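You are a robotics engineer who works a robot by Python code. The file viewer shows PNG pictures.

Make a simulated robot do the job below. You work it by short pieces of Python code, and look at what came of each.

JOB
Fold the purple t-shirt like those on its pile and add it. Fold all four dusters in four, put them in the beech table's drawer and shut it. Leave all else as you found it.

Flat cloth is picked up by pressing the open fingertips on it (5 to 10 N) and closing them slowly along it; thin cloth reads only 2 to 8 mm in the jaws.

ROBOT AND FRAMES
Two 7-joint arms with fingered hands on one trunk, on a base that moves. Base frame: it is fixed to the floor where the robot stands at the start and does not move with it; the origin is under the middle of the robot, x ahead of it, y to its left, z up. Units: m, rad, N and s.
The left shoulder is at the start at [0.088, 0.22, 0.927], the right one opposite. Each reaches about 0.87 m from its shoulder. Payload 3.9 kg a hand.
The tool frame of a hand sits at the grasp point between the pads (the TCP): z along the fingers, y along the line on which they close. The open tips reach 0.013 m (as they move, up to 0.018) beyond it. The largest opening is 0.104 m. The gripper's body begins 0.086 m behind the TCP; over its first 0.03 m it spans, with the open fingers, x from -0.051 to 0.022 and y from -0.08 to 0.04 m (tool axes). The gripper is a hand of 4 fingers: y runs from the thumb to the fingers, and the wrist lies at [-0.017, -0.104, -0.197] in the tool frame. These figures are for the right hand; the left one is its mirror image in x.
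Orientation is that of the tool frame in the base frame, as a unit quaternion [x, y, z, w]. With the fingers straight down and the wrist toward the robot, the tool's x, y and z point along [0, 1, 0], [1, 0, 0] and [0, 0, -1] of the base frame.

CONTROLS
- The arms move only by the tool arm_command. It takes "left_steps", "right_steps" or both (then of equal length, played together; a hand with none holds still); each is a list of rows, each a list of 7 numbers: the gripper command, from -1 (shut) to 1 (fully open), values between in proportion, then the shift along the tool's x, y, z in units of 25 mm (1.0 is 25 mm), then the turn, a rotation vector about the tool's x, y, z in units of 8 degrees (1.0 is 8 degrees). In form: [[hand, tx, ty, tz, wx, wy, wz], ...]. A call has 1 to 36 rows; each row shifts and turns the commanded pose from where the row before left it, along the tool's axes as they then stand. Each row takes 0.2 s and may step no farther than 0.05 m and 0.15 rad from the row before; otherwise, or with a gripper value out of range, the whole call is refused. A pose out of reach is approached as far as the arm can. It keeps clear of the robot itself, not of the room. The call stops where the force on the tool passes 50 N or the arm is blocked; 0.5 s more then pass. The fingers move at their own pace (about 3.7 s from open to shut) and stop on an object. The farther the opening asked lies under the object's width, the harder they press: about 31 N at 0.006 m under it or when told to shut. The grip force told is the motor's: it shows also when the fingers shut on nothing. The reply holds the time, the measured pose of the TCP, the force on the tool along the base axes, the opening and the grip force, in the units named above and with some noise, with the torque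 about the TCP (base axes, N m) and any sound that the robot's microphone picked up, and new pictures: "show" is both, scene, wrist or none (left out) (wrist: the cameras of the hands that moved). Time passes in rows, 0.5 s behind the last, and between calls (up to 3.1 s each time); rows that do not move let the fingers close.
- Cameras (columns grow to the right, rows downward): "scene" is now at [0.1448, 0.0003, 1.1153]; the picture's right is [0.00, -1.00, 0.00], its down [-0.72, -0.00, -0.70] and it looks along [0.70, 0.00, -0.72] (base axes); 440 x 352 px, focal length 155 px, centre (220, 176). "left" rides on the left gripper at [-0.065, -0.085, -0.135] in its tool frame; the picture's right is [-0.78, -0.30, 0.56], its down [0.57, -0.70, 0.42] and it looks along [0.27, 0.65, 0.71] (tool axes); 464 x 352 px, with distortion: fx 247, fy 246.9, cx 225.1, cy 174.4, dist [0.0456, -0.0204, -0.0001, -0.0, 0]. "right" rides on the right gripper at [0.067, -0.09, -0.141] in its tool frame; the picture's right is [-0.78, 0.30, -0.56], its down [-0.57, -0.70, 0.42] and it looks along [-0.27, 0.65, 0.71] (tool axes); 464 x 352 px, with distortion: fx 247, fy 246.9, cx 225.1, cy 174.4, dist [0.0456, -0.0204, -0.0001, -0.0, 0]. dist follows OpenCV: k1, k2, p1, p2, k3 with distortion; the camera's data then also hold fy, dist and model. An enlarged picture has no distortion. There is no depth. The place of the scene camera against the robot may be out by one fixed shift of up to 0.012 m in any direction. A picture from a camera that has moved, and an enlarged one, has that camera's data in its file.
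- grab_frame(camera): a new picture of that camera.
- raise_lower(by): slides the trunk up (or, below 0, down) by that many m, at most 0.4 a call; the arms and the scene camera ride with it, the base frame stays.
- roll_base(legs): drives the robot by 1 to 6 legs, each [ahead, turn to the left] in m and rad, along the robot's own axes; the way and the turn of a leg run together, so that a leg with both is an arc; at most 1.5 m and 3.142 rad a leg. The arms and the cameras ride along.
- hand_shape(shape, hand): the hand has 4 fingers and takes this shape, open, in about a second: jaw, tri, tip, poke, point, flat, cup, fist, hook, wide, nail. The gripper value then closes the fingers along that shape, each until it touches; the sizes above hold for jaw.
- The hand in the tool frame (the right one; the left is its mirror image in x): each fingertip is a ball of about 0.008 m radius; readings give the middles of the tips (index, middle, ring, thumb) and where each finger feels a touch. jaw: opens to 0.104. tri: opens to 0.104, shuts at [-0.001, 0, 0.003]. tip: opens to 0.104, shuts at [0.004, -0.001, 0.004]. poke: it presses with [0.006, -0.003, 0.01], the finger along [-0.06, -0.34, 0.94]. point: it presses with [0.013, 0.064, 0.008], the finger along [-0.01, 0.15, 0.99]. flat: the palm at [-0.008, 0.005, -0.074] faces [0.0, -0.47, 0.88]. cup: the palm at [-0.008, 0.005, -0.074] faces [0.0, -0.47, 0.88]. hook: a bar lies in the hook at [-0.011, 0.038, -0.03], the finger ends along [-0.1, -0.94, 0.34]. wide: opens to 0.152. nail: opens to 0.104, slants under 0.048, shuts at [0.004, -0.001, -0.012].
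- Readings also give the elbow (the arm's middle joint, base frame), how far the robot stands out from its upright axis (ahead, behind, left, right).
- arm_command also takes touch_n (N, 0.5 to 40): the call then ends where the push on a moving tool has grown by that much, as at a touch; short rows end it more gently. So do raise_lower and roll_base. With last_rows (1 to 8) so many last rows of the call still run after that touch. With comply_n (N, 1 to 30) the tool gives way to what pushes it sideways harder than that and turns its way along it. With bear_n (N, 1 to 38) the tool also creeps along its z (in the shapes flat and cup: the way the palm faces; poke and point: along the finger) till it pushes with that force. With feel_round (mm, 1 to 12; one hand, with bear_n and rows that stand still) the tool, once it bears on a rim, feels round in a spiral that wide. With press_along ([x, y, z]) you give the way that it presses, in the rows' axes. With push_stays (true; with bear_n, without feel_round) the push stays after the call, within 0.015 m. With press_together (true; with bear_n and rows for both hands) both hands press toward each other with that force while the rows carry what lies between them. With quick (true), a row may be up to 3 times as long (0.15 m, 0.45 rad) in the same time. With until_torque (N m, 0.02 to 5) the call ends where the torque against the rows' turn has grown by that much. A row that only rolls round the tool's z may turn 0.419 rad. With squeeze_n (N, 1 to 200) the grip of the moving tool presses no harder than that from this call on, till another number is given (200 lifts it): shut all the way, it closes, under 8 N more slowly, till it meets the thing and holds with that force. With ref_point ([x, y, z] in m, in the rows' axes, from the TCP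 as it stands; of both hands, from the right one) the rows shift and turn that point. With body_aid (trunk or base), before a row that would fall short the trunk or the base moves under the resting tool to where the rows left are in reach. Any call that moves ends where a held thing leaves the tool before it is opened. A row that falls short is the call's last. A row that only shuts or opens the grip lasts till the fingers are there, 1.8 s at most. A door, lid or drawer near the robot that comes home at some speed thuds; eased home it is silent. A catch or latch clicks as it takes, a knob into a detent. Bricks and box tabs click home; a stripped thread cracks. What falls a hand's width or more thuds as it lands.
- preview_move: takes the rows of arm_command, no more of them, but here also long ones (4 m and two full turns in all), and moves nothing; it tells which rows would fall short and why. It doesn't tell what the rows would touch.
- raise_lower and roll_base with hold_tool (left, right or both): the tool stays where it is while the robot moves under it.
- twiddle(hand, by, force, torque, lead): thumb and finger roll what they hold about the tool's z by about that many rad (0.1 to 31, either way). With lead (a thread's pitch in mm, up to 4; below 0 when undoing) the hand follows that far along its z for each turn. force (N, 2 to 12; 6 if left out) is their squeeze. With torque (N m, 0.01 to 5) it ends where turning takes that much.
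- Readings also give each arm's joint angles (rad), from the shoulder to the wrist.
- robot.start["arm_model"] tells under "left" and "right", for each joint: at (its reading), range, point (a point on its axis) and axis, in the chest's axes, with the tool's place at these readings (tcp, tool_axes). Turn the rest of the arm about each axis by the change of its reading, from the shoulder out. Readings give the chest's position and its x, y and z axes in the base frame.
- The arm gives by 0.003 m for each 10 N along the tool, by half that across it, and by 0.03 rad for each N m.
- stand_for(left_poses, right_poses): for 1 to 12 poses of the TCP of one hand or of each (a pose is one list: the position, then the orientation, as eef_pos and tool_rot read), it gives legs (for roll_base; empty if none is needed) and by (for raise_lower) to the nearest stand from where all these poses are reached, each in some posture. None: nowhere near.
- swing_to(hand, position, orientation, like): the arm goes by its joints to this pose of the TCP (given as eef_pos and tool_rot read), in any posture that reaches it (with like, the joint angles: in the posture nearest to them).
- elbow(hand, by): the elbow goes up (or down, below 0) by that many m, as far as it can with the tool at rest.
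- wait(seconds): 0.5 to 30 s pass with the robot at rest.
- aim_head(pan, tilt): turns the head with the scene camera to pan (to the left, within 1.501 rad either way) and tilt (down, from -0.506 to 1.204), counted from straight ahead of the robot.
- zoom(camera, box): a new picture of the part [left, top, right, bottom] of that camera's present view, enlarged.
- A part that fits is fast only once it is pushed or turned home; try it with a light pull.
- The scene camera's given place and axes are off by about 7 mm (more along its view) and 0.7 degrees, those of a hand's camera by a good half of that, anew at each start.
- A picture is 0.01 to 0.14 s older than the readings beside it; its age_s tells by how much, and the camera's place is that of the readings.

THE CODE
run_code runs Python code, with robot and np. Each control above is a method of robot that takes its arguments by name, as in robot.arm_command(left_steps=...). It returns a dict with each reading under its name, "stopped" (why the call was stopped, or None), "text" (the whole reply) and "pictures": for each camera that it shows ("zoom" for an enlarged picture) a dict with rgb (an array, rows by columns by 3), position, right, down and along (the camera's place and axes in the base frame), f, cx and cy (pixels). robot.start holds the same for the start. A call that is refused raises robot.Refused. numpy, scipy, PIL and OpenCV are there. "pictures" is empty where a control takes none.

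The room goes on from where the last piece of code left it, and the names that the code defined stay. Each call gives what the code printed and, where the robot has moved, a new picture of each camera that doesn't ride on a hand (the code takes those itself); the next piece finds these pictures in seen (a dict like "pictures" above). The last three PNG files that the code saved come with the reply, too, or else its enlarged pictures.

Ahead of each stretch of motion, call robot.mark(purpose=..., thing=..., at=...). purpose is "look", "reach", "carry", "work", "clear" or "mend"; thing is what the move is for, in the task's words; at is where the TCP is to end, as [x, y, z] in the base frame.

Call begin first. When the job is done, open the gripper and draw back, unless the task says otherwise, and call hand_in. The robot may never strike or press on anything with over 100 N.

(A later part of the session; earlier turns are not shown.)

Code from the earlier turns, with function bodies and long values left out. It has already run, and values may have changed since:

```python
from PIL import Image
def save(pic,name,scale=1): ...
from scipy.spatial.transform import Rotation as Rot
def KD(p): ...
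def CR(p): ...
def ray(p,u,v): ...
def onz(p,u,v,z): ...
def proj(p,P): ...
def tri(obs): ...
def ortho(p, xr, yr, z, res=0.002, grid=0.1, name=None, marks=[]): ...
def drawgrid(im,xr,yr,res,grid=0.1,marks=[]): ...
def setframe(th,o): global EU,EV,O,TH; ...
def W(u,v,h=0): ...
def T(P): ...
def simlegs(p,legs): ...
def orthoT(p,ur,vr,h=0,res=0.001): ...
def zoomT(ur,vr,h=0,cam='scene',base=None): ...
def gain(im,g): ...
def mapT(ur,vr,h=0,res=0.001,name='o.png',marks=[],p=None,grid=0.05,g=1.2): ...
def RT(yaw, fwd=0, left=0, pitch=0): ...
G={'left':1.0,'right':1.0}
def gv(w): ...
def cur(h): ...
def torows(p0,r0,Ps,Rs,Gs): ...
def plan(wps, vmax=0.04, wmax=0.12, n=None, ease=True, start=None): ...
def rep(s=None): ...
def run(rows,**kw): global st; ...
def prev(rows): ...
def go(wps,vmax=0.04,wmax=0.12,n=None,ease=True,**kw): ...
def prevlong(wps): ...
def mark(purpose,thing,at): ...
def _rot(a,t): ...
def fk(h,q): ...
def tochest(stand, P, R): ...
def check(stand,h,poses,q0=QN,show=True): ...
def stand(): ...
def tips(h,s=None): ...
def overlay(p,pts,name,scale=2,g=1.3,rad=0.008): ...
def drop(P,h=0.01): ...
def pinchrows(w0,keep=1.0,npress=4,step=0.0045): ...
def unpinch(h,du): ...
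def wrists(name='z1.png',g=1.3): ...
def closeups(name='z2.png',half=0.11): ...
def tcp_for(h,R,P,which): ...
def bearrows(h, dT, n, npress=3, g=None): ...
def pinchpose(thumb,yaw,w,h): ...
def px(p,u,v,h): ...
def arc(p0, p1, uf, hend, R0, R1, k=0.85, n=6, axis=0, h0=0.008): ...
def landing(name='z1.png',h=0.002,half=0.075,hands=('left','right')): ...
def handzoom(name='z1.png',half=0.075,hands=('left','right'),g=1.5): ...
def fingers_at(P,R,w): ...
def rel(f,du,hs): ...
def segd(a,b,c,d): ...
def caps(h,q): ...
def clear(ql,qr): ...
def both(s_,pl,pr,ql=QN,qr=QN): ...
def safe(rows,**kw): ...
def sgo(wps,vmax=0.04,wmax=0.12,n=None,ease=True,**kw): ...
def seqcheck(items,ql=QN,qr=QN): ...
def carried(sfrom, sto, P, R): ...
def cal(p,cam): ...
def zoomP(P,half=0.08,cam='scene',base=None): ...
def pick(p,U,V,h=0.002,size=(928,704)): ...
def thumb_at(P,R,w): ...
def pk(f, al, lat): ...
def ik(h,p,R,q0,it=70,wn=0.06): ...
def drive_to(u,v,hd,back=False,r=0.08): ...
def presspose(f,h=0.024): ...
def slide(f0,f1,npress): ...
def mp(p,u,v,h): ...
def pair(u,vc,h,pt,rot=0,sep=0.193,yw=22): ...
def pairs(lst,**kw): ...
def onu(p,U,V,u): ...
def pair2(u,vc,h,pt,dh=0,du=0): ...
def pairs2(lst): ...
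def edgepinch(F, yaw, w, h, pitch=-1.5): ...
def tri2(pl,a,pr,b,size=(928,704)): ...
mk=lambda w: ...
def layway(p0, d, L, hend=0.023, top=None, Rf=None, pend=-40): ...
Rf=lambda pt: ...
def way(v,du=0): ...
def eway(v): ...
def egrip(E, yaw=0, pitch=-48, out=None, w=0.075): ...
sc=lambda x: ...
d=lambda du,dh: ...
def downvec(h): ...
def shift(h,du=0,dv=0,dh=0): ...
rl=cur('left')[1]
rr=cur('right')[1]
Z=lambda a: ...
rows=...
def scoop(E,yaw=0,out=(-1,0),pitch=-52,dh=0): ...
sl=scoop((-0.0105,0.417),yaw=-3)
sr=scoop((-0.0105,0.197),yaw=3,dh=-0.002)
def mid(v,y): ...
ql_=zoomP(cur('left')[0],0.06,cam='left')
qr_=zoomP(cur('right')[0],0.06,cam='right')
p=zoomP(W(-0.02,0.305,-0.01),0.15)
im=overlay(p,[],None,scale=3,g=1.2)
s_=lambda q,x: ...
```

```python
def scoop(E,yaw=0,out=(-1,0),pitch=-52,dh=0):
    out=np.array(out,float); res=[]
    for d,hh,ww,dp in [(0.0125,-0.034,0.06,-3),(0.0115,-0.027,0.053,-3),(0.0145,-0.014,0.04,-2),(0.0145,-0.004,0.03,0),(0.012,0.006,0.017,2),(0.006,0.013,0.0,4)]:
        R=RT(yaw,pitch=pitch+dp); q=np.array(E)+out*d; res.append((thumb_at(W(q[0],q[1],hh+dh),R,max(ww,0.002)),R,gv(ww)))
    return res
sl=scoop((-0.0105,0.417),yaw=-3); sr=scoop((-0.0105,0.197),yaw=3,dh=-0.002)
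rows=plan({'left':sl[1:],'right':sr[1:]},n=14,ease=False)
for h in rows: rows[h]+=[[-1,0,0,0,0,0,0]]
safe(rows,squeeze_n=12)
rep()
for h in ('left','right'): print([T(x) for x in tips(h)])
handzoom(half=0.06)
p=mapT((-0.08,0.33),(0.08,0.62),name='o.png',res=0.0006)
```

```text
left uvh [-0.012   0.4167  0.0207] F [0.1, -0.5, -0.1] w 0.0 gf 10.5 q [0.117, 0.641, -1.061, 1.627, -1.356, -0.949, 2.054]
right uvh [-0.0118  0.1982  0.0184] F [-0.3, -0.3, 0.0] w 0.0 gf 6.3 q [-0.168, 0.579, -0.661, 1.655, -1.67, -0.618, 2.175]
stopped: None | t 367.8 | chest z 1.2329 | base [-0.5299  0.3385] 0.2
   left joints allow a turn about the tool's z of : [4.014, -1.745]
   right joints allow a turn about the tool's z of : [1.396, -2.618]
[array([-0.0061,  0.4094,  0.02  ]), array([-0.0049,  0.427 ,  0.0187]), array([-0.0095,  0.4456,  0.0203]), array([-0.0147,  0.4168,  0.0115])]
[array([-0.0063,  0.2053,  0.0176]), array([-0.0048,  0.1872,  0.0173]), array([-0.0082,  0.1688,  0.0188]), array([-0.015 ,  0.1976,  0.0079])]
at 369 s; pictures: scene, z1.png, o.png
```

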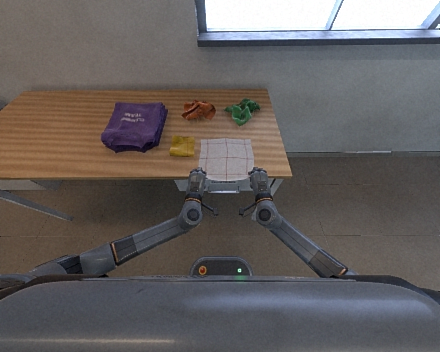

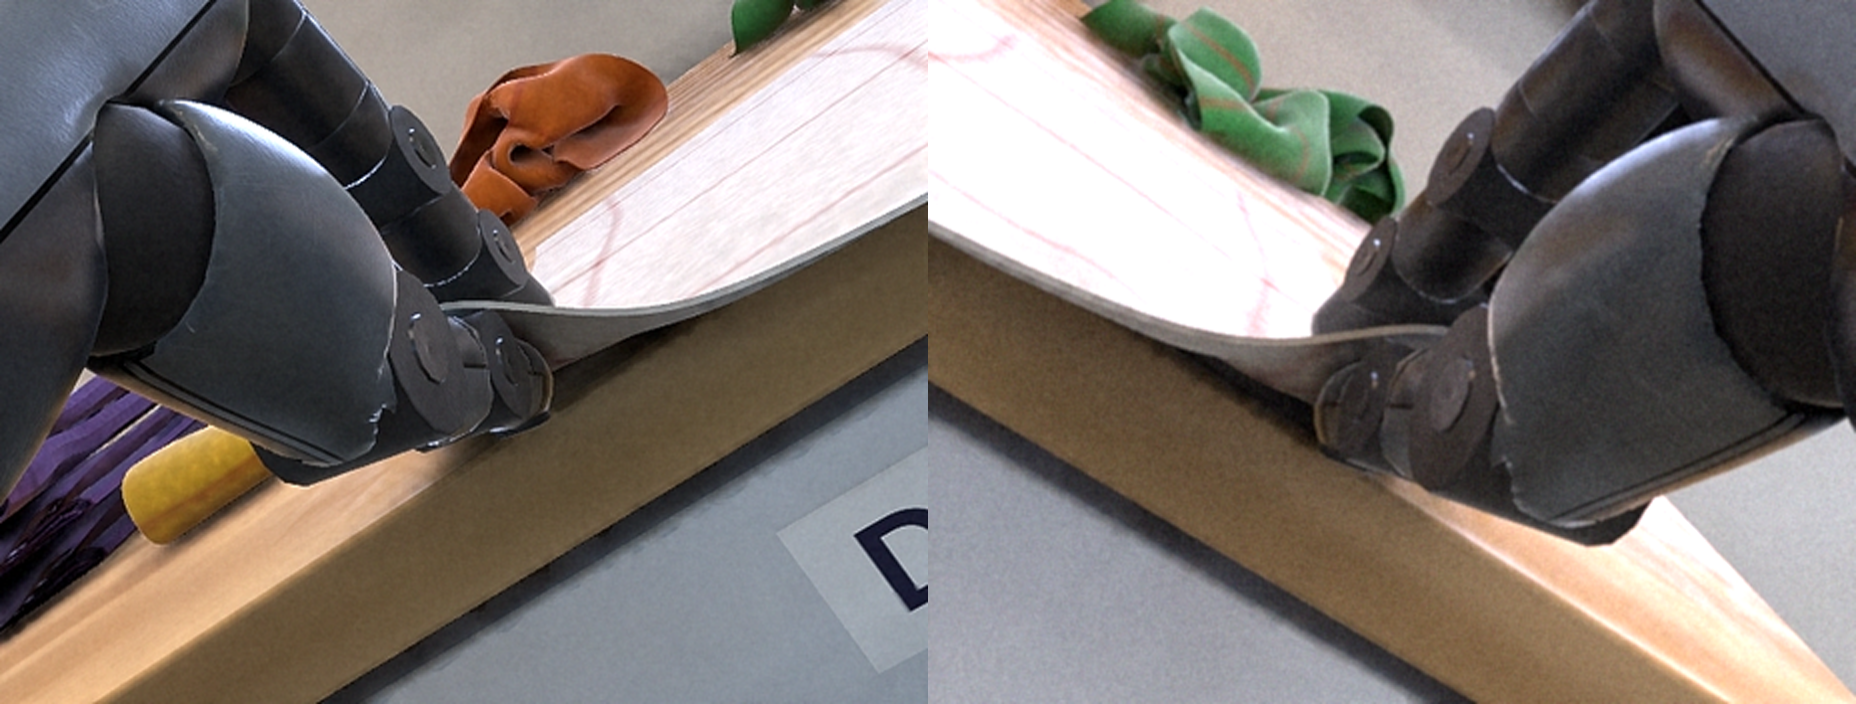

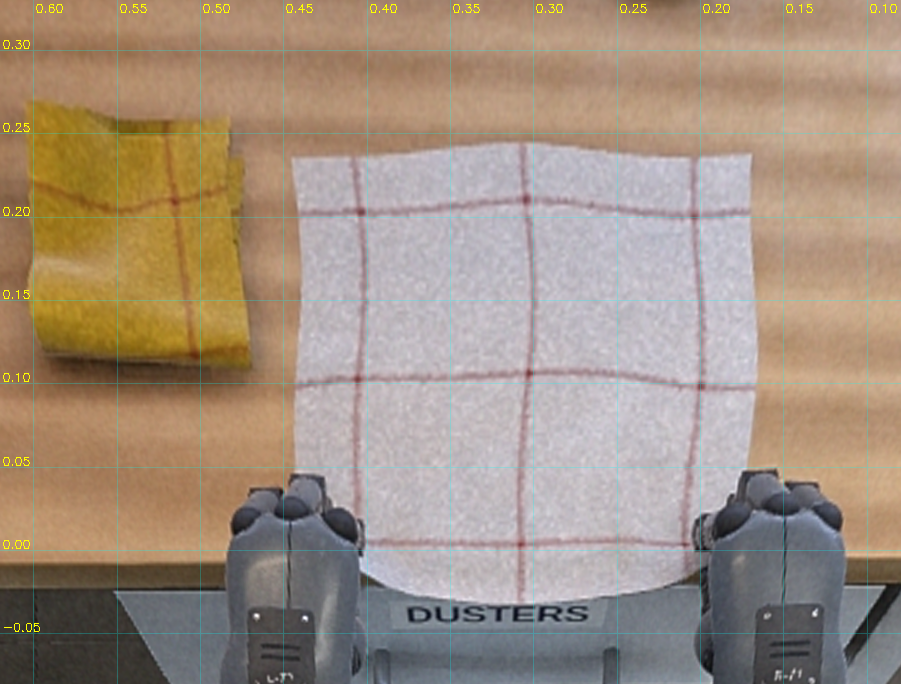

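```python
def foldway(v0,v1,uend,yaw=0,u0=-0.012,hend=0.024,top=0.095):
    out=[]
    for f,hh,pt in [(0.2,0.060,-40),(0.41,top-0.003,-25),(0.6,top,-10),(0.815,0.062,2),(0.935,hend+0.014,7),(1.0,hend,10)]:
        out.append((W(u0+(uend-u0)*f,v0+(v1-v0)*f,hh),RT(yaw*(1-f),pitch=pt),-1))
    return out
wl=foldway(0.4167,0.4165,0.199,-3); wr=foldway(0.198,0.198,0.199,3,hend=0.023)
mark('work','white duster',wl[-1][0])
sgo({'left':wl,'right':wr},vmax=0.018,squeeze_n=12)
rep()
wrists()
p=mapT((-0.02,0.33),(0.08,0.62),name='o.png',res=0.0006)
```

```text
left uvh [0.1992 0.4172 0.0241] F [-0.4, 0.4, 0.2] w 0.0 gf 11.7 q [0.988, 0.232, -0.871, 0.791, 0.602, -1.04, 0.716]
right uvh [0.1992 0.1982 0.0228] F [0.1, -0.1, 0.0] w 0.0 gf 11.3 q [0.887, 0.291, -0.679, 0.866, 0.522, -1.077, 0.574]
stopped: None | t 372.9 | chest z 1.2332 | base [-0.5299  0.3385] 0.2
   left joints allow a turn about the tool's z of : [0.524, -0.524]
   right joints allow a turn about the tool's z of : [0.698, -0.698]
at 373 s; pictures: scene, z1.png, o.png
```

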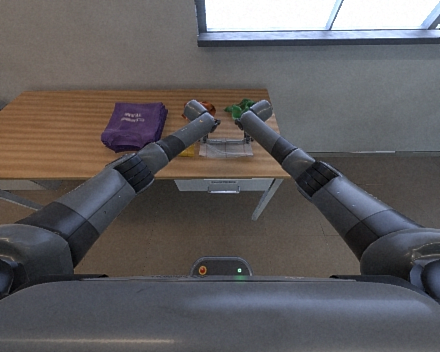

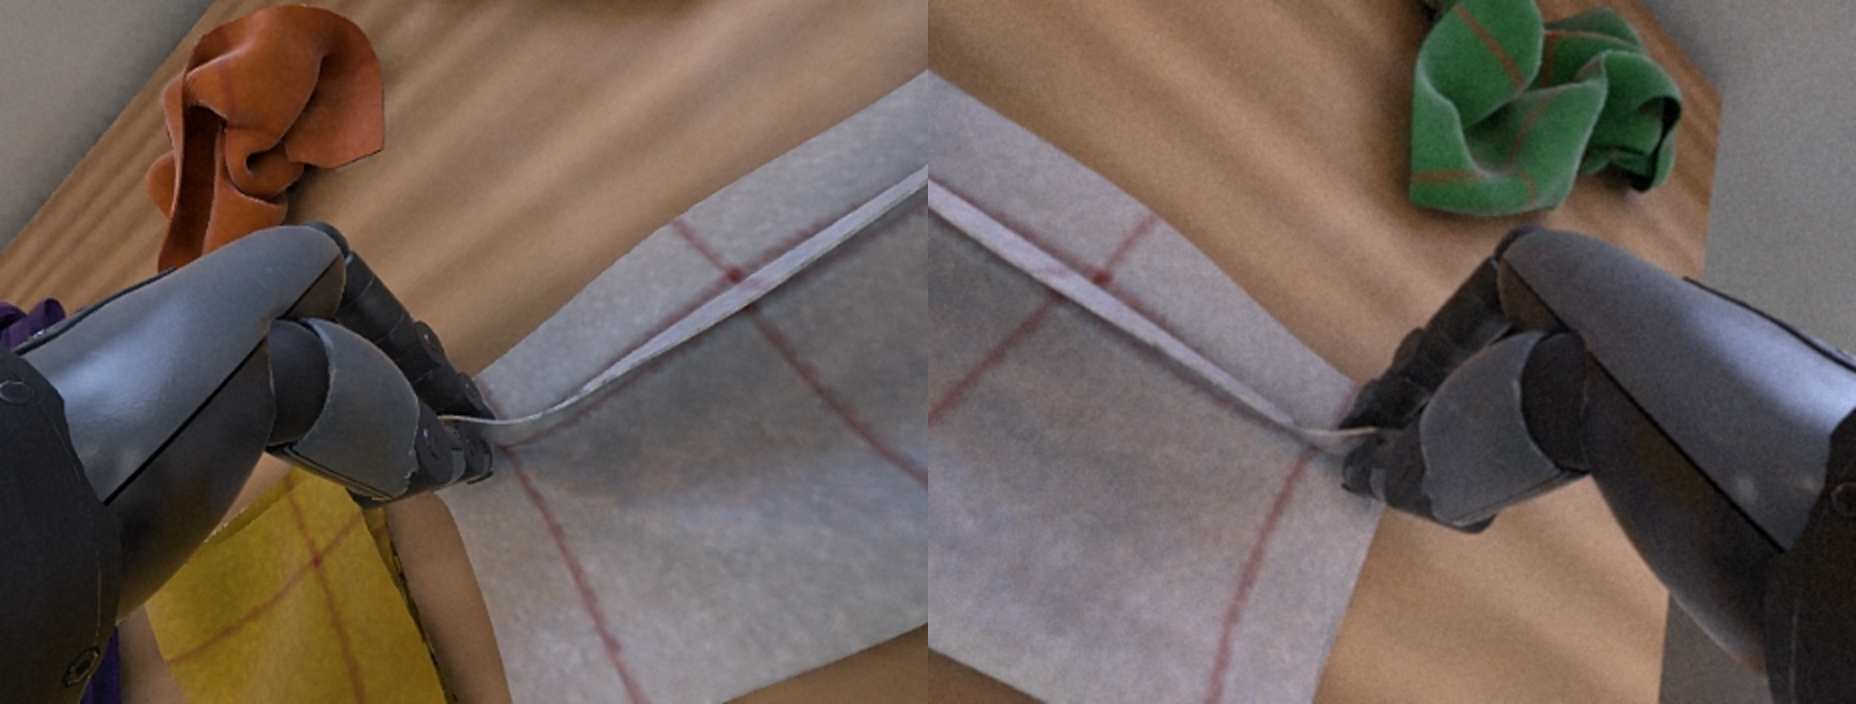

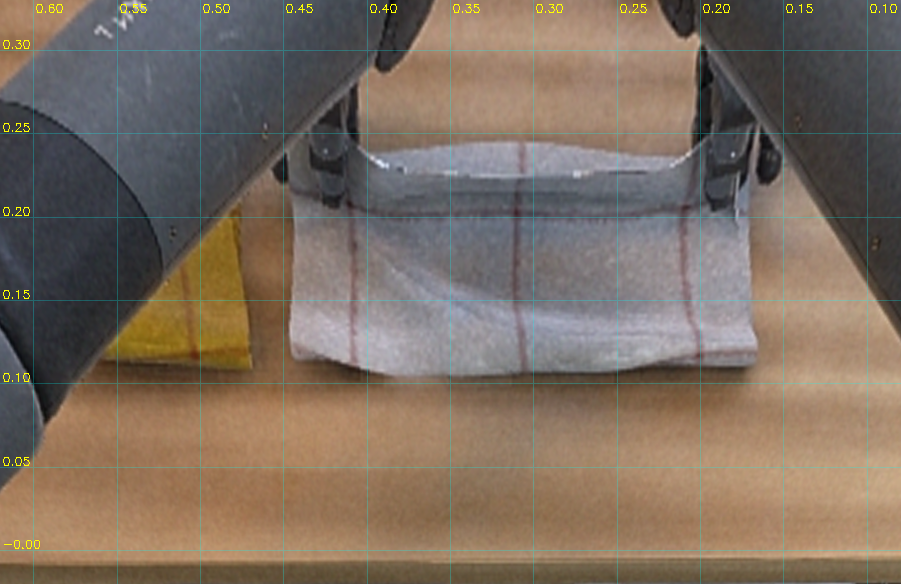

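```python
def relsweep(h,yaw=0,sw=0.03):
    th=T(tips(h)[3]); Re=RT(yaw,pitch=10); Rb=RT(yaw,pitch=0); Rc=RT(yaw,pitch=-8)
    return [(thumb_at(W(th[0],th[1],th[2]+0.001),Re,0.016),Re,gv(0.016)),(thumb_at(W(th[0]+0.4*sw,th[1],th[2]+0.001),Rb,0.032),Rb,gv(0.032)),(thumb_at(W(th[0]+sw,th[1],th[2]+0.005),Rb,0.042),Rb,gv(0.042)),(thumb_at(W(th[0]+sw-0.005,th[1],th[2]+0.055),Rc,0.052),Rc,gv(0.052))]
print([T(x) for x in tips('left')],[T(x) for x in tips('right')])
mark('clear','white duster',W(0.25,0.417,0.085))
sgo({'left':relsweep('left',sw=0.034),'right':relsweep('right',sw=0.034)},vmax=0.018)
wrists()
p=mapT((-0.02,0.33),(0.08,0.62),name='o.png',res=0.0006)
rep()
```

```text
[array([0.2005, 0.41  , 0.02  ]), array([0.2002, 0.4284, 0.0198]), array([0.1995, 0.4462, 0.0231]), array([0.1894, 0.4184, 0.0219])] [array([0.2019, 0.2052, 0.0182]), array([0.2003, 0.1872, 0.0177]), array([0.2006, 0.1686, 0.0213]), array([0.1894, 0.1976, 0.0218])]
left uvh [0.2514 0.4191 0.0832] F [0.1, 0.0, -0.1] w 0.0506 gf 0.1 q [0.951, 0.305, -0.88, 0.932, 0.312, -0.883, 0.915]
right uvh [0.2508 0.1972 0.0832] F [-0.3, 0.0, -0.3] w 0.0506 gf 0.1 q [0.846, 0.365, -0.705, 1.014, 0.295, -0.885, 0.747]
stopped: None | t 375.7 | chest z 1.233 | base [-0.5299  0.3385] 0.2
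   left joints allow a turn about the tool's z of : [0.873, -0.698]
   right joints allow a turn about the tool's z of : [0.873, -0.873]
at 376 s; pictures: scene, z1.png, o.png
```

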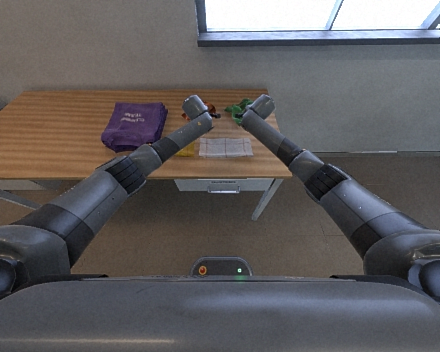

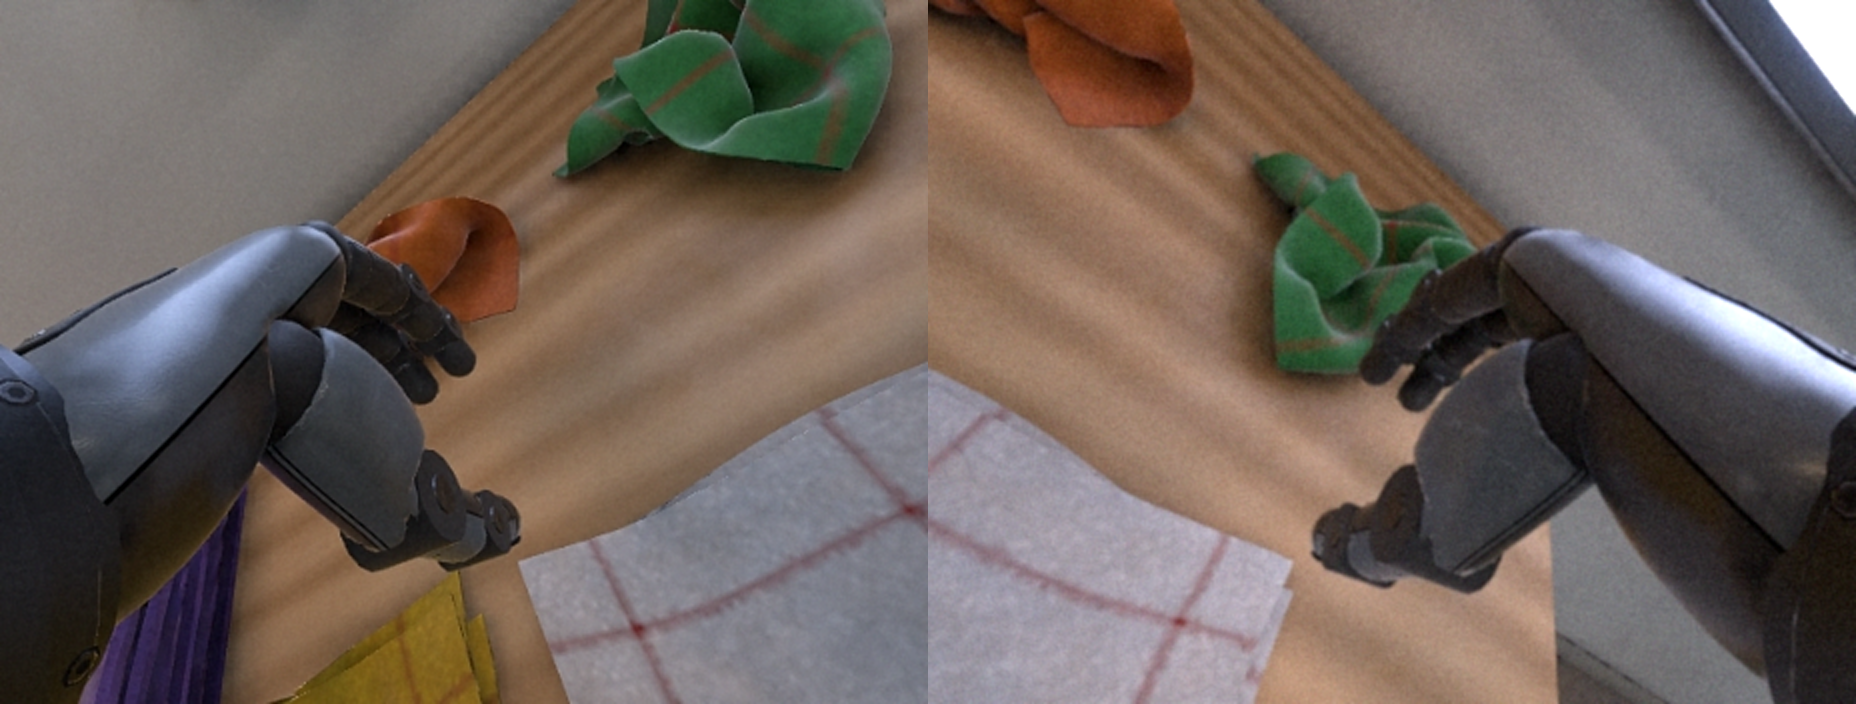

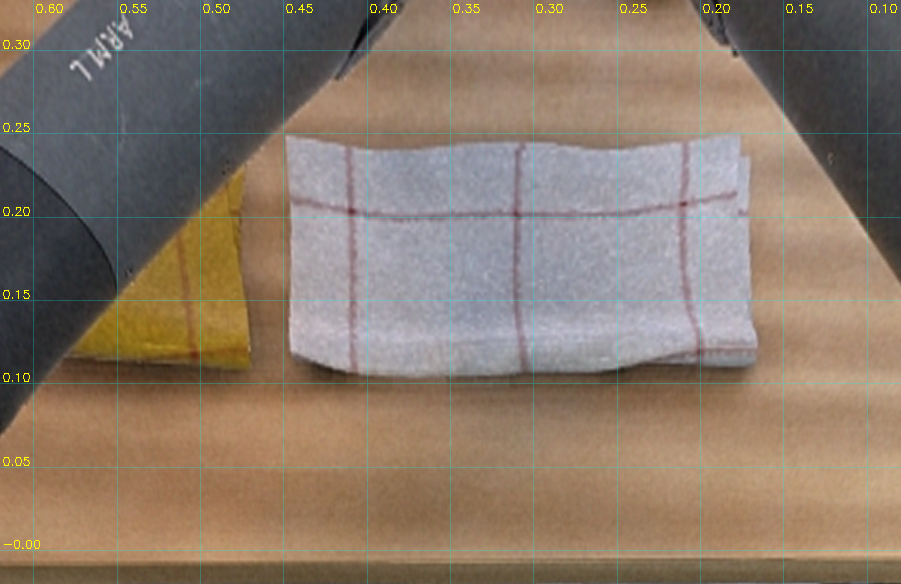

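```python
wt=0.085
Pt=W(0.172,0.28,0.02); Rt=RT(82,pitch=-1.5)
mark('reach','white duster',Pt)
rows=plan({'right':[(W(0.2,0.235,0.085),RT(45,pitch=-3),gv(0.07)),(W(0.174,0.277,0.05),RT(79,pitch=-1.5),gv(wt)),(Pt,Rt,gv(wt))],
           'left':[(W(0.19,0.5,0.125),RT(-5,pitch=-10),gv(0.05)),(W(0.13,0.56,0.14),RT(-10,pitch=-12),gv(0.05)),(W(0.12,0.57,0.14),RT(-10,pitch=-12),gv(0.05))]},vmax=0.035)
ok=safe(rows)
rep()
print([T(x) for x in tips('right')])
if ok:
    p0=T(cur('right')[0])
    mark('work','white duster',W(0.066,0.08,0.014))
    rows=plan({'right':[(W(0.14,0.19,p0[2]),RT(37,pitch=-1.5),None),(W(0.072,0.08,p0[2]),RT(-12,pitch=-1.5),None)]},vmax=0.015,wmax=0.11)
    rows={'right':[[G['right'],0,0,0,0,0,0]]*4+rows['right']}
    print(len(rows['right']))
    safe(rows,bear_n=4)
    rep()
    print([T(x) for x in tips('right')])
ps=landing('z1.png',half=0.14,hands=('right',))
p=mapT((-0.08,0.33),(-0.08,0.35),name='o.png',res=0.0005)
```

```text
NOT RUN: right hand would fall short: row 14, 15 (row 14: the arm is stretched; short by 0.009 m and 0.017 rad; the last pose is in reach with the trunk moved by -0.05 m; with body_aid the robot looks for a place from which the rows are in reach)

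left uvh [0.2514 0.4191 0.0832] F [0.1, 0.0, -0.1] w 0.0506 gf 0.1 q [0.951, 0.305, -0.88, 0.932, 0.312, -0.883, 0.915]
right uvh [0.2508 0.1972 0.0832] F [-0.3, 0.0, -0.3] w 0.0506 gf 0.1 q [0.846, 0.365, -0.705, 1.014, 0.295, -0.885, 0.747]
stopped: None | t 375.7 | chest z 1.233 | base [-0.5299  0.3385] 0.2
   left joints allow a turn about the tool's z of : [0.873, -0.698]
   right joints allow a turn about the tool's z of : [0.873, -0.873]
[array([0.2837, 0.2074, 0.0834]), array([0.2852, 0.1861, 0.0834]), array([0.2838, 0.1644, 0.0871]), array([0.2166, 0.197 , 0.0741])]
at 376 s; pictures: scene, z1.png, o.png
```

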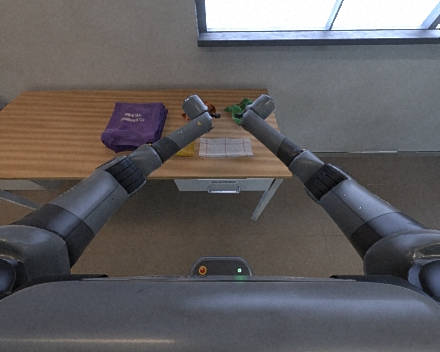

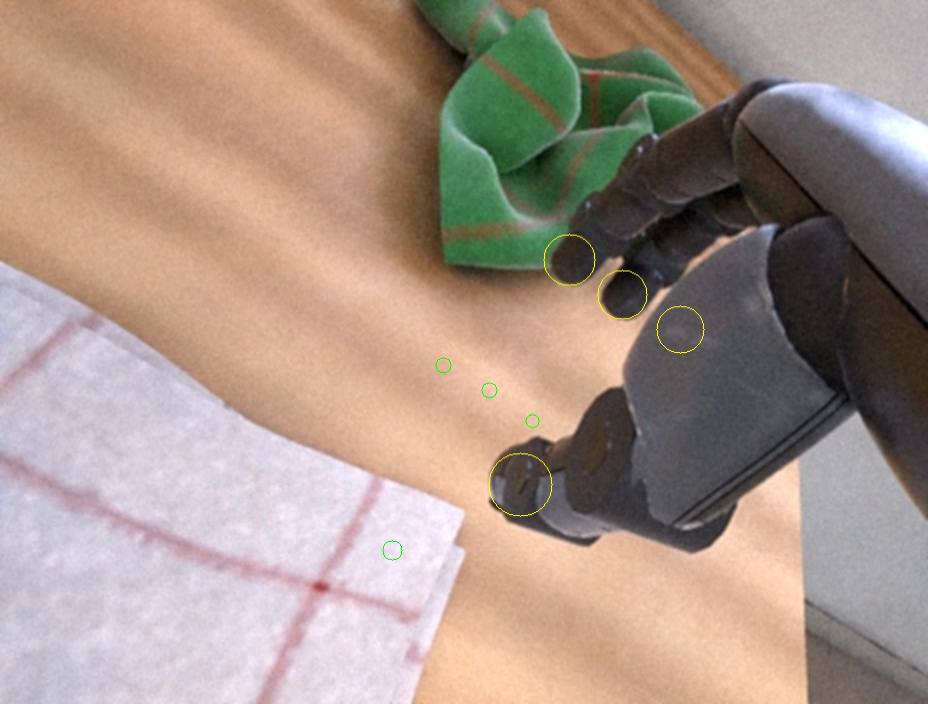

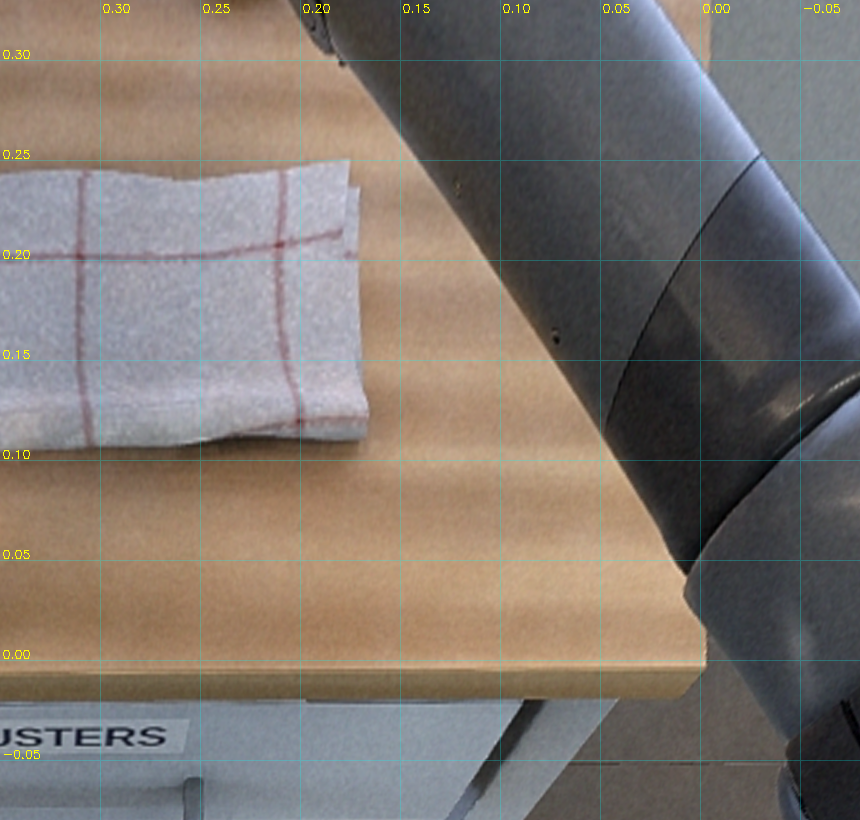

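```python
Pt=W(0.172,0.28,0.02); Rt=RT(63,pitch=-1.5)
mark('reach','white duster',Pt)
rows=plan({'right':[(W(0.2,0.235,0.085),RT(35,pitch=-3),gv(0.07)),(W(0.174,0.277,0.05),RT(60,pitch=-1.5),gv(wt)),(Pt,Rt,gv(wt))],
           'left':[(W(0.19,0.5,0.125),RT(-5,pitch=-10),gv(0.05)),(W(0.13,0.56,0.14),RT(-10,pitch=-12),gv(0.05)),(W(0.12,0.57,0.14),RT(-10,pitch=-12),gv(0.05))]},vmax=0.035)
ok=safe(rows)
rep()
print([T(x) for x in tips('right')])
if ok:
    p0=T(cur('right')[0])
    mark('work','white duster',W(0.066,0.08,0.014))
    rows=plan({'right':[(W(0.14,0.19,p0[2]),RT(18,pitch=-1.5),None),(W(0.072,0.08,p0[2]),RT(-31,pitch=-1.5),None)]},vmax=0.015,wmax=0.11)
    rows={'right':[[G['right'],0,0,0,0,0,0]]*4+rows['right']}
    print(len(rows['right']))
    safe(rows,bear_n=4)
    rep()
    print([T(x) for x in tips('right')])
ps=landing('z1.png',half=0.14,hands=('right',))
p=mapT((-0.08,0.33),(-0.08,0.35),name='o.png',res=0.0005)
```

```text
left uvh [0.1202 0.5697 0.1393] F [0.1, 0.0, 0.0] w 0.0502 gf 0.0 q [0.454, 0.979, -0.651, 1.866, 0.504, -0.881, 0.752]
right uvh [0.1724 0.2808 0.0204] F [-0.6, 0.2, 0.0] w 0.0854 gf 0.2 q [0.942, 0.337, -0.737, 0.859, 1.309, -0.948, -0.763]
stopped: None | t 378.5 | chest z 1.233 | base [-0.5299  0.3385] 0.2
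   left joints allow a turn about the tool's z of : [3.491, -3.142]
   right joints allow a turn about the tool's z of : [2.094, -0.175]
[array([0.1849, 0.3311, 0.0182]), array([0.2051, 0.3214, 0.0186]), array([0.2252, 0.3094, 0.0203]), array([0.1481, 0.2344, 0.0157])]
22
left uvh [0.12   0.5695 0.1394] F [0.3, -0.1, 0.0] w 0.0502 gf 0.1 q [0.454, 0.979, -0.653, 1.866, 0.504, -0.881, 0.752]
right uvh [0.073  0.0806 0.0143] F [0.8, 1.1, 3.7] w 0.072 gf 0.8 q [0.248, 0.445, -0.478, 1.627, -0.094, -1.314, 1.134]
stopped: None | t 383.3 | chest z 1.233 | base [-0.5299  0.3385] 0.2
   right joints allow a turn about the tool's z of : [2.094, -2.793]
[array([0.1142, 0.0677, 0.0113]), array([0.1034, 0.0501, 0.0109]), array([0.0874, 0.0336, 0.0151]), array([0.036 , 0.1043, 0.01  ])]
at 383 s; pictures: scene, z1.png, o.png
```

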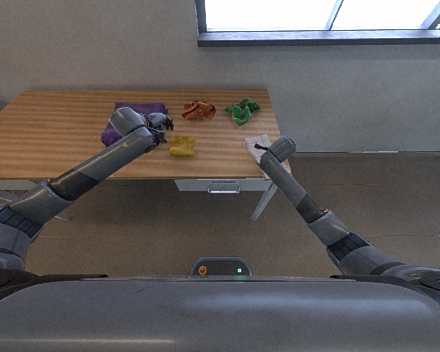

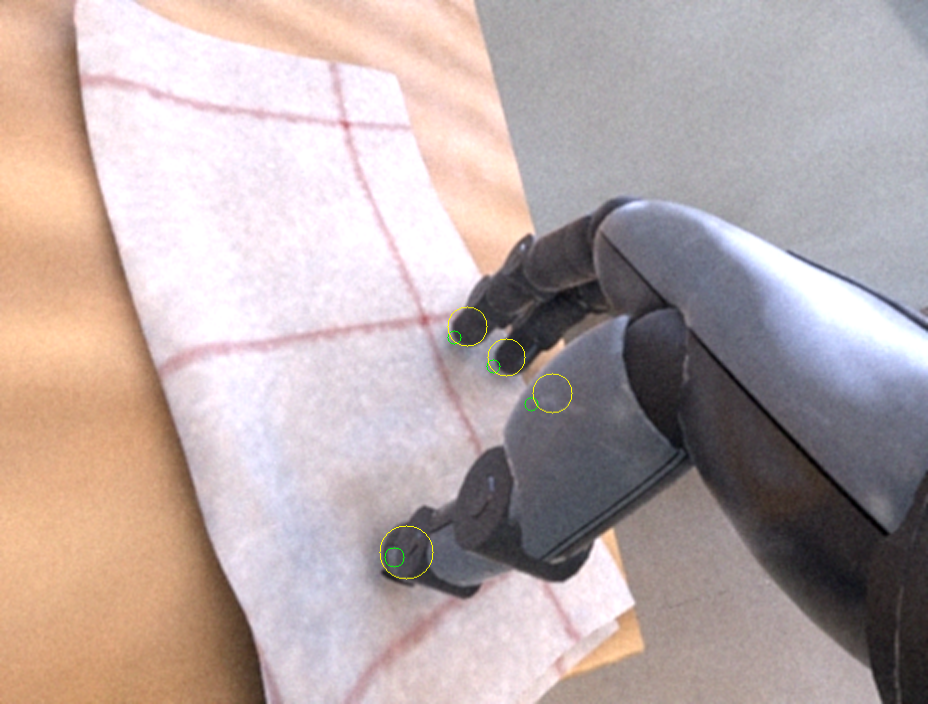

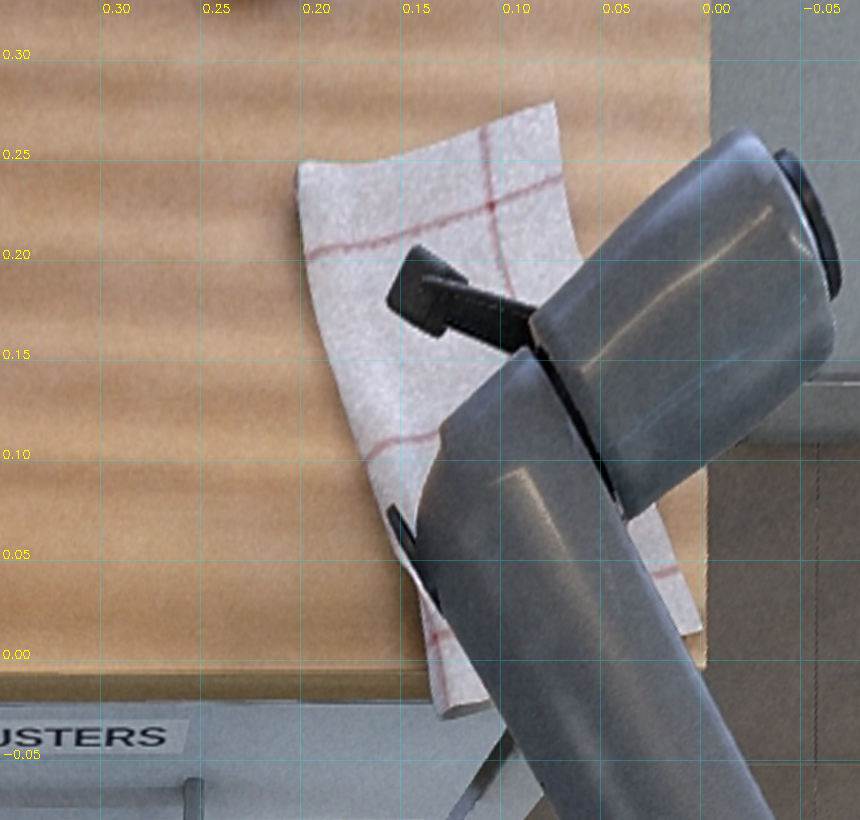

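```python
rows=plan({'right':[(shift('right',-0.019,-0.005),Z(-18)*cur('right')[1],None)]},n=5)
safe(rows,bear_n=4)
rep()
ps=landing('z1.png',half=0.14,hands=('right',))
p=mapT((-0.08,0.33),(-0.08,0.35),name='o.png',res=0.0005)
```

```text
left uvh [0.1198 0.5693 0.1396] F [0.0, -0.1, 0.0] w 0.0502 gf 0.1 q [0.454, 0.979, -0.653, 1.866, 0.504, -0.881, 0.752]
right uvh [0.053  0.0753 0.014 ] F [1.0, -0.2, 3.3] w 0.0726 gf 0.4 q [0.246, 0.344, -0.454, 1.597, -0.241, -1.511, 1.36]
stopped: None | t 384.8 | chest z 1.233 | base [-0.5299  0.3385] 0.2
   right joints allow a turn about the tool's z of : [2.094, -4.363]
at 385 s; pictures: scene, z1.png, o.png
```

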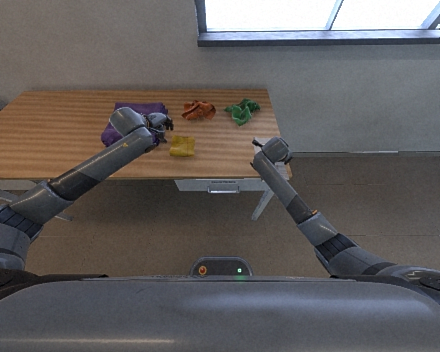

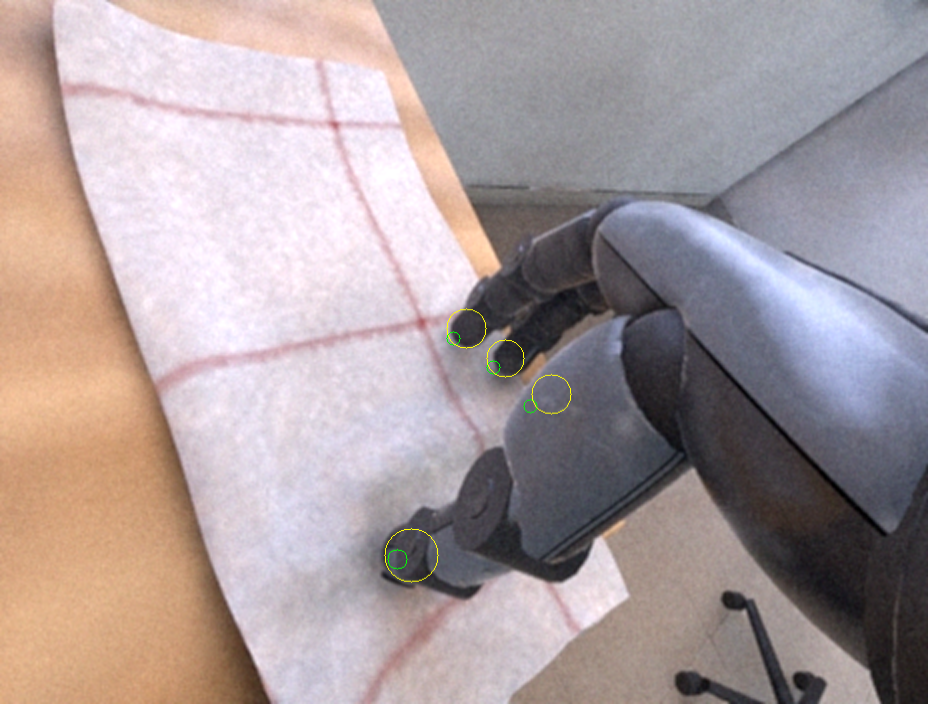

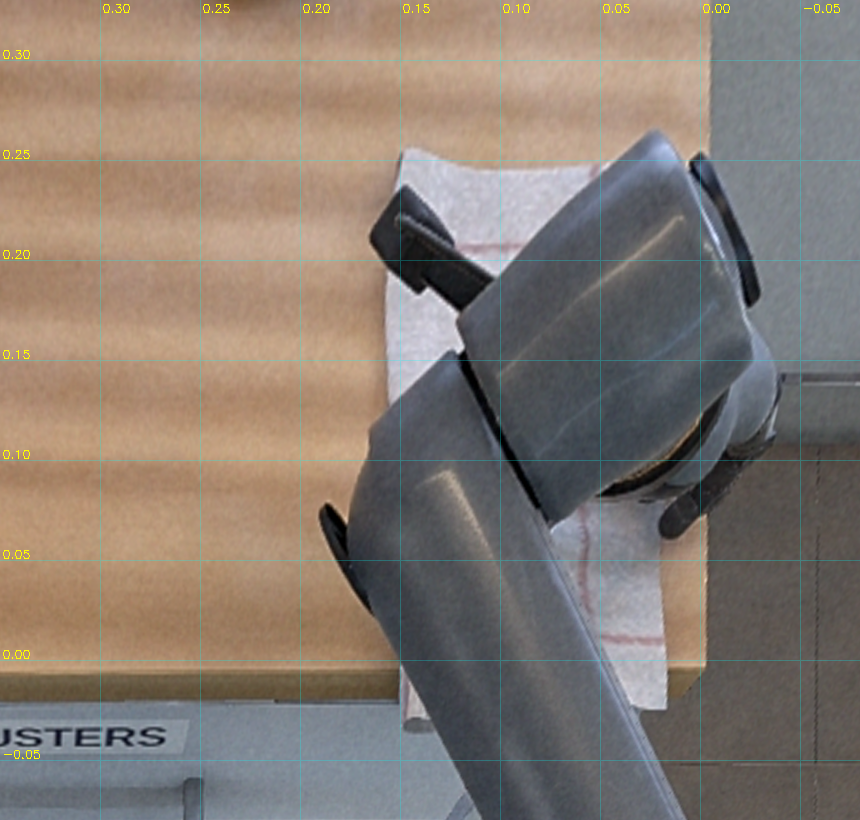

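```python
sr=scoop((-0.0105,0.083),yaw=0,dh=-0.002)
mark('reach','white duster',sr[-1][0])
sgo({'right':[(shift('right',-0.003,0,0.03),RT(-42,pitch=-5),gv(0.08)),(W(-0.01,0.08,0.05),RT(-15,pitch=-28),gv(0.075)),(W(-0.038,0.083,0.018),RT(0,pitch=-48),gv(0.07)),(thumb_at(W(-0.042,0.083,-0.036),RT(0,pitch=-54),0.063),RT(0,pitch=-54),gv(0.063)),sr[0]]},vmax=0.022)
rep()
print([T(x) for x in tips('right')])
handzoom(half=0.09,hands=('right',))
p=mapT((-0.08,0.33),(-0.08,0.35),name='o.png',res=0.0005)
```

```text
left uvh [0.1201 0.5689 0.1396] F [0.0, 0.1, 0.2] w 0.0502 gf 0.0 q [0.454, 0.977, -0.653, 1.868, 0.503, -0.883, 0.752]
right uvh [-0.0025  0.0829 -0.0058] F [-0.1, 0.0, -0.1] w 0.0589 gf 0.0 q [-0.148, 0.759, -0.602, 1.471, -1.922, -0.735, 2.669]
stopped: None | t 388.3 | chest z 1.2332 | base [-0.5299  0.3385] 0.2
   right joints allow a turn about the tool's z of : [1.92, -2.618]
[array([0.0224, 0.0926, 0.0223]), array([0.023 , 0.0714, 0.0227]), array([0.0209, 0.0506, 0.0249]), array([-0.0237,  0.0827, -0.0392])]
at 388 s; pictures: scene, z1.png, o.png
```

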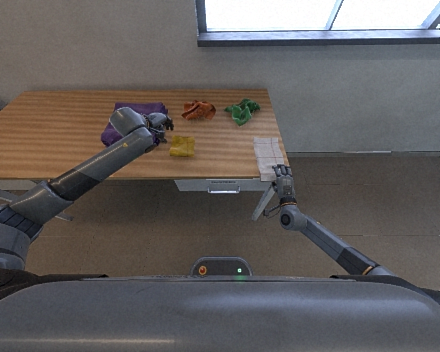

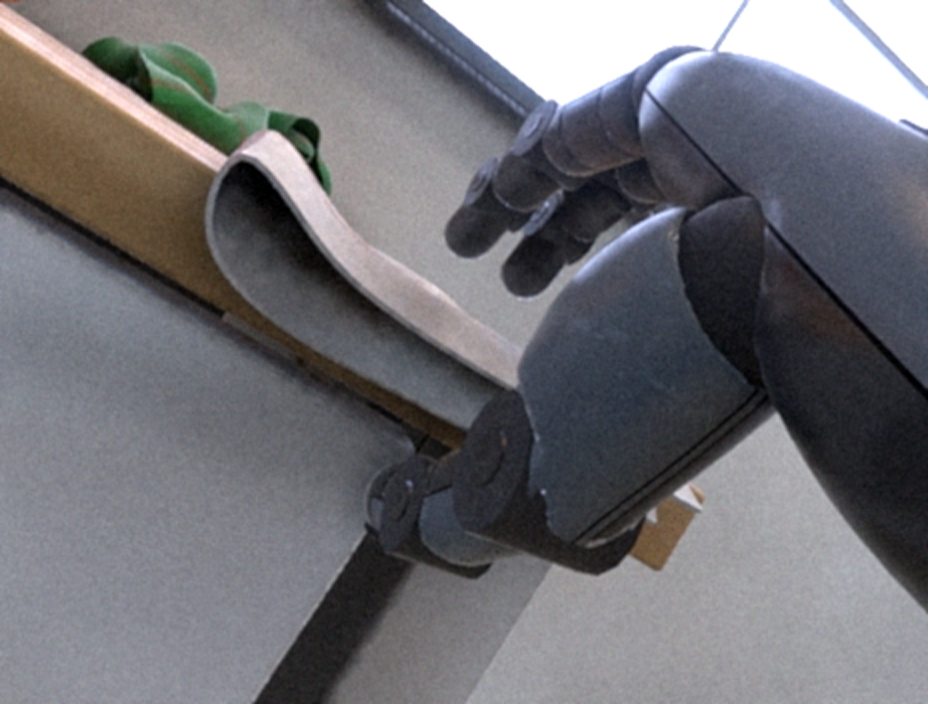

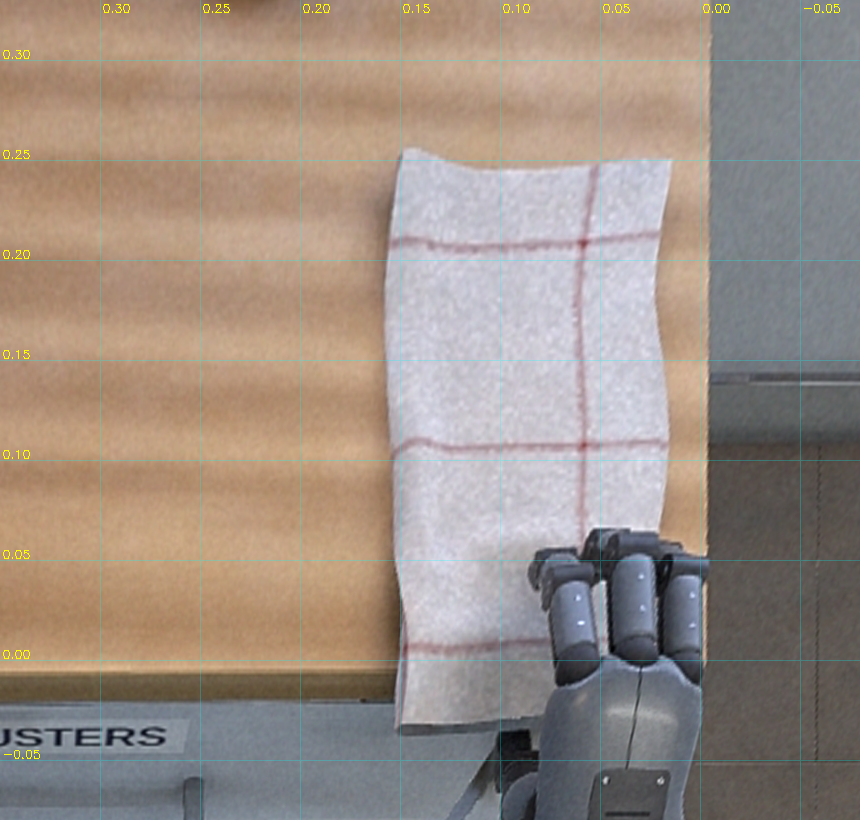

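```python
sr=scoop((-0.009,0.083),yaw=0,dh=-0.002)
sr2=scoop((-0.0105,0.083),yaw=0,dh=-0.001)
safe(plan({'right':[sr[1],sr[2],sr2[3]]},n=7,ease=False))
rep()
print([T(x) for x in tips('right')])
handzoom(half=0.07,hands=('right',))
```

```text
left uvh [0.12   0.5688 0.1398] F [0.0, 0.0, 0.2] w 0.0502 gf 0.0 q [0.454, 0.977, -0.653, 1.868, 0.504, -0.883, 0.752]
right uvh [-0.0136  0.083   0.0142] F [0.0, -0.4, -0.3] w 0.0333 gf 6.8 q [-0.223, 0.794, -0.548, 1.609, -1.82, -0.651, 2.55]
stopped: None | t 390.2 | chest z 1.2332 | base [-0.5299  0.3385] 0.2
   right joints allow a turn about the tool's z of : [1.745, -2.443]
[array([0.0028, 0.0922, 0.0295]), array([0.0024, 0.0718, 0.0302]), array([-0.0006,  0.0519,  0.0296]), array([-0.0262,  0.083 , -0.0048])]
at 391 s; pictures: scene, z1.png
```

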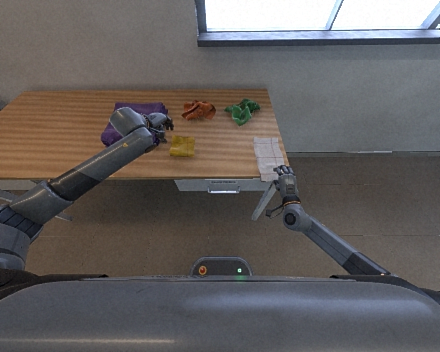

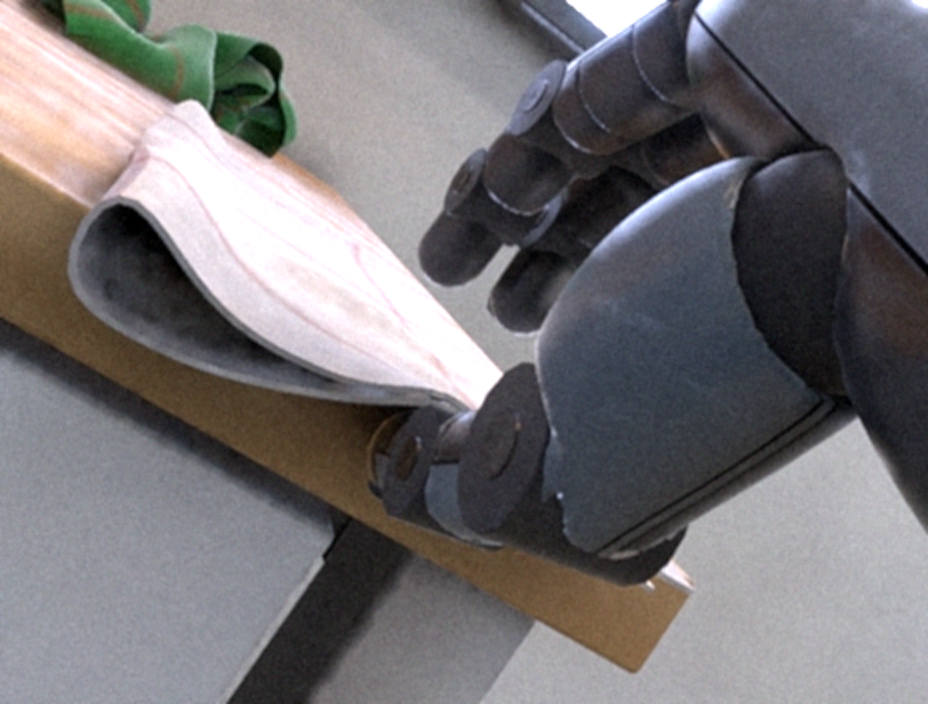

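```python
wps=[]
for d,hh,ww,pt in [(0.012,0.005,0.022,-51),(0.005,0.0125,0.014,-50),(0.002,0.014,0.0,-49)]:
    R=RT(0,pitch=pt); wps.append((thumb_at(W(-0.0105-d,0.083,hh),R,max(ww,0.002)),R,gv(ww)))
rows=plan({'right':wps},n=8,ease=False); rows['right']+=[[-1,0,0,0,0,0,0]]
safe(rows,squeeze_n=13)
rep()
print([T(x) for x in tips('right')])
handzoom(half=0.07,hands=('right',))
p=mapT((-0.08,0.33),(-0.08,0.35),name='o.png',res=0.0005)
```

```text
left uvh [0.12   0.5688 0.1397] F [0.0, -0.1, 0.4] w 0.0502 gf 0.1 q [0.456, 0.979, -0.651, 1.868, 0.504, -0.885, 0.752]
right uvh [-0.0079  0.0834  0.022 ] F [0.1, -0.3, 0.2] w 0.0 gf 5.7 q [-0.246, 0.773, -0.494, 1.656, -1.752, -0.56, 2.45]
stopped: None | t 393.2 | chest z 1.2325 | base [-0.5299  0.3385] 0.2
   right joints allow a turn about the tool's z of : [1.571, -2.443]
[array([-0.0003,  0.0903,  0.0225]), array([-0.0001,  0.0729,  0.0229]), array([-0.0072,  0.0547,  0.0232]), array([-0.0107,  0.0826,  0.0103])]
at 394 s; pictures: scene, z1.png, o.png
```

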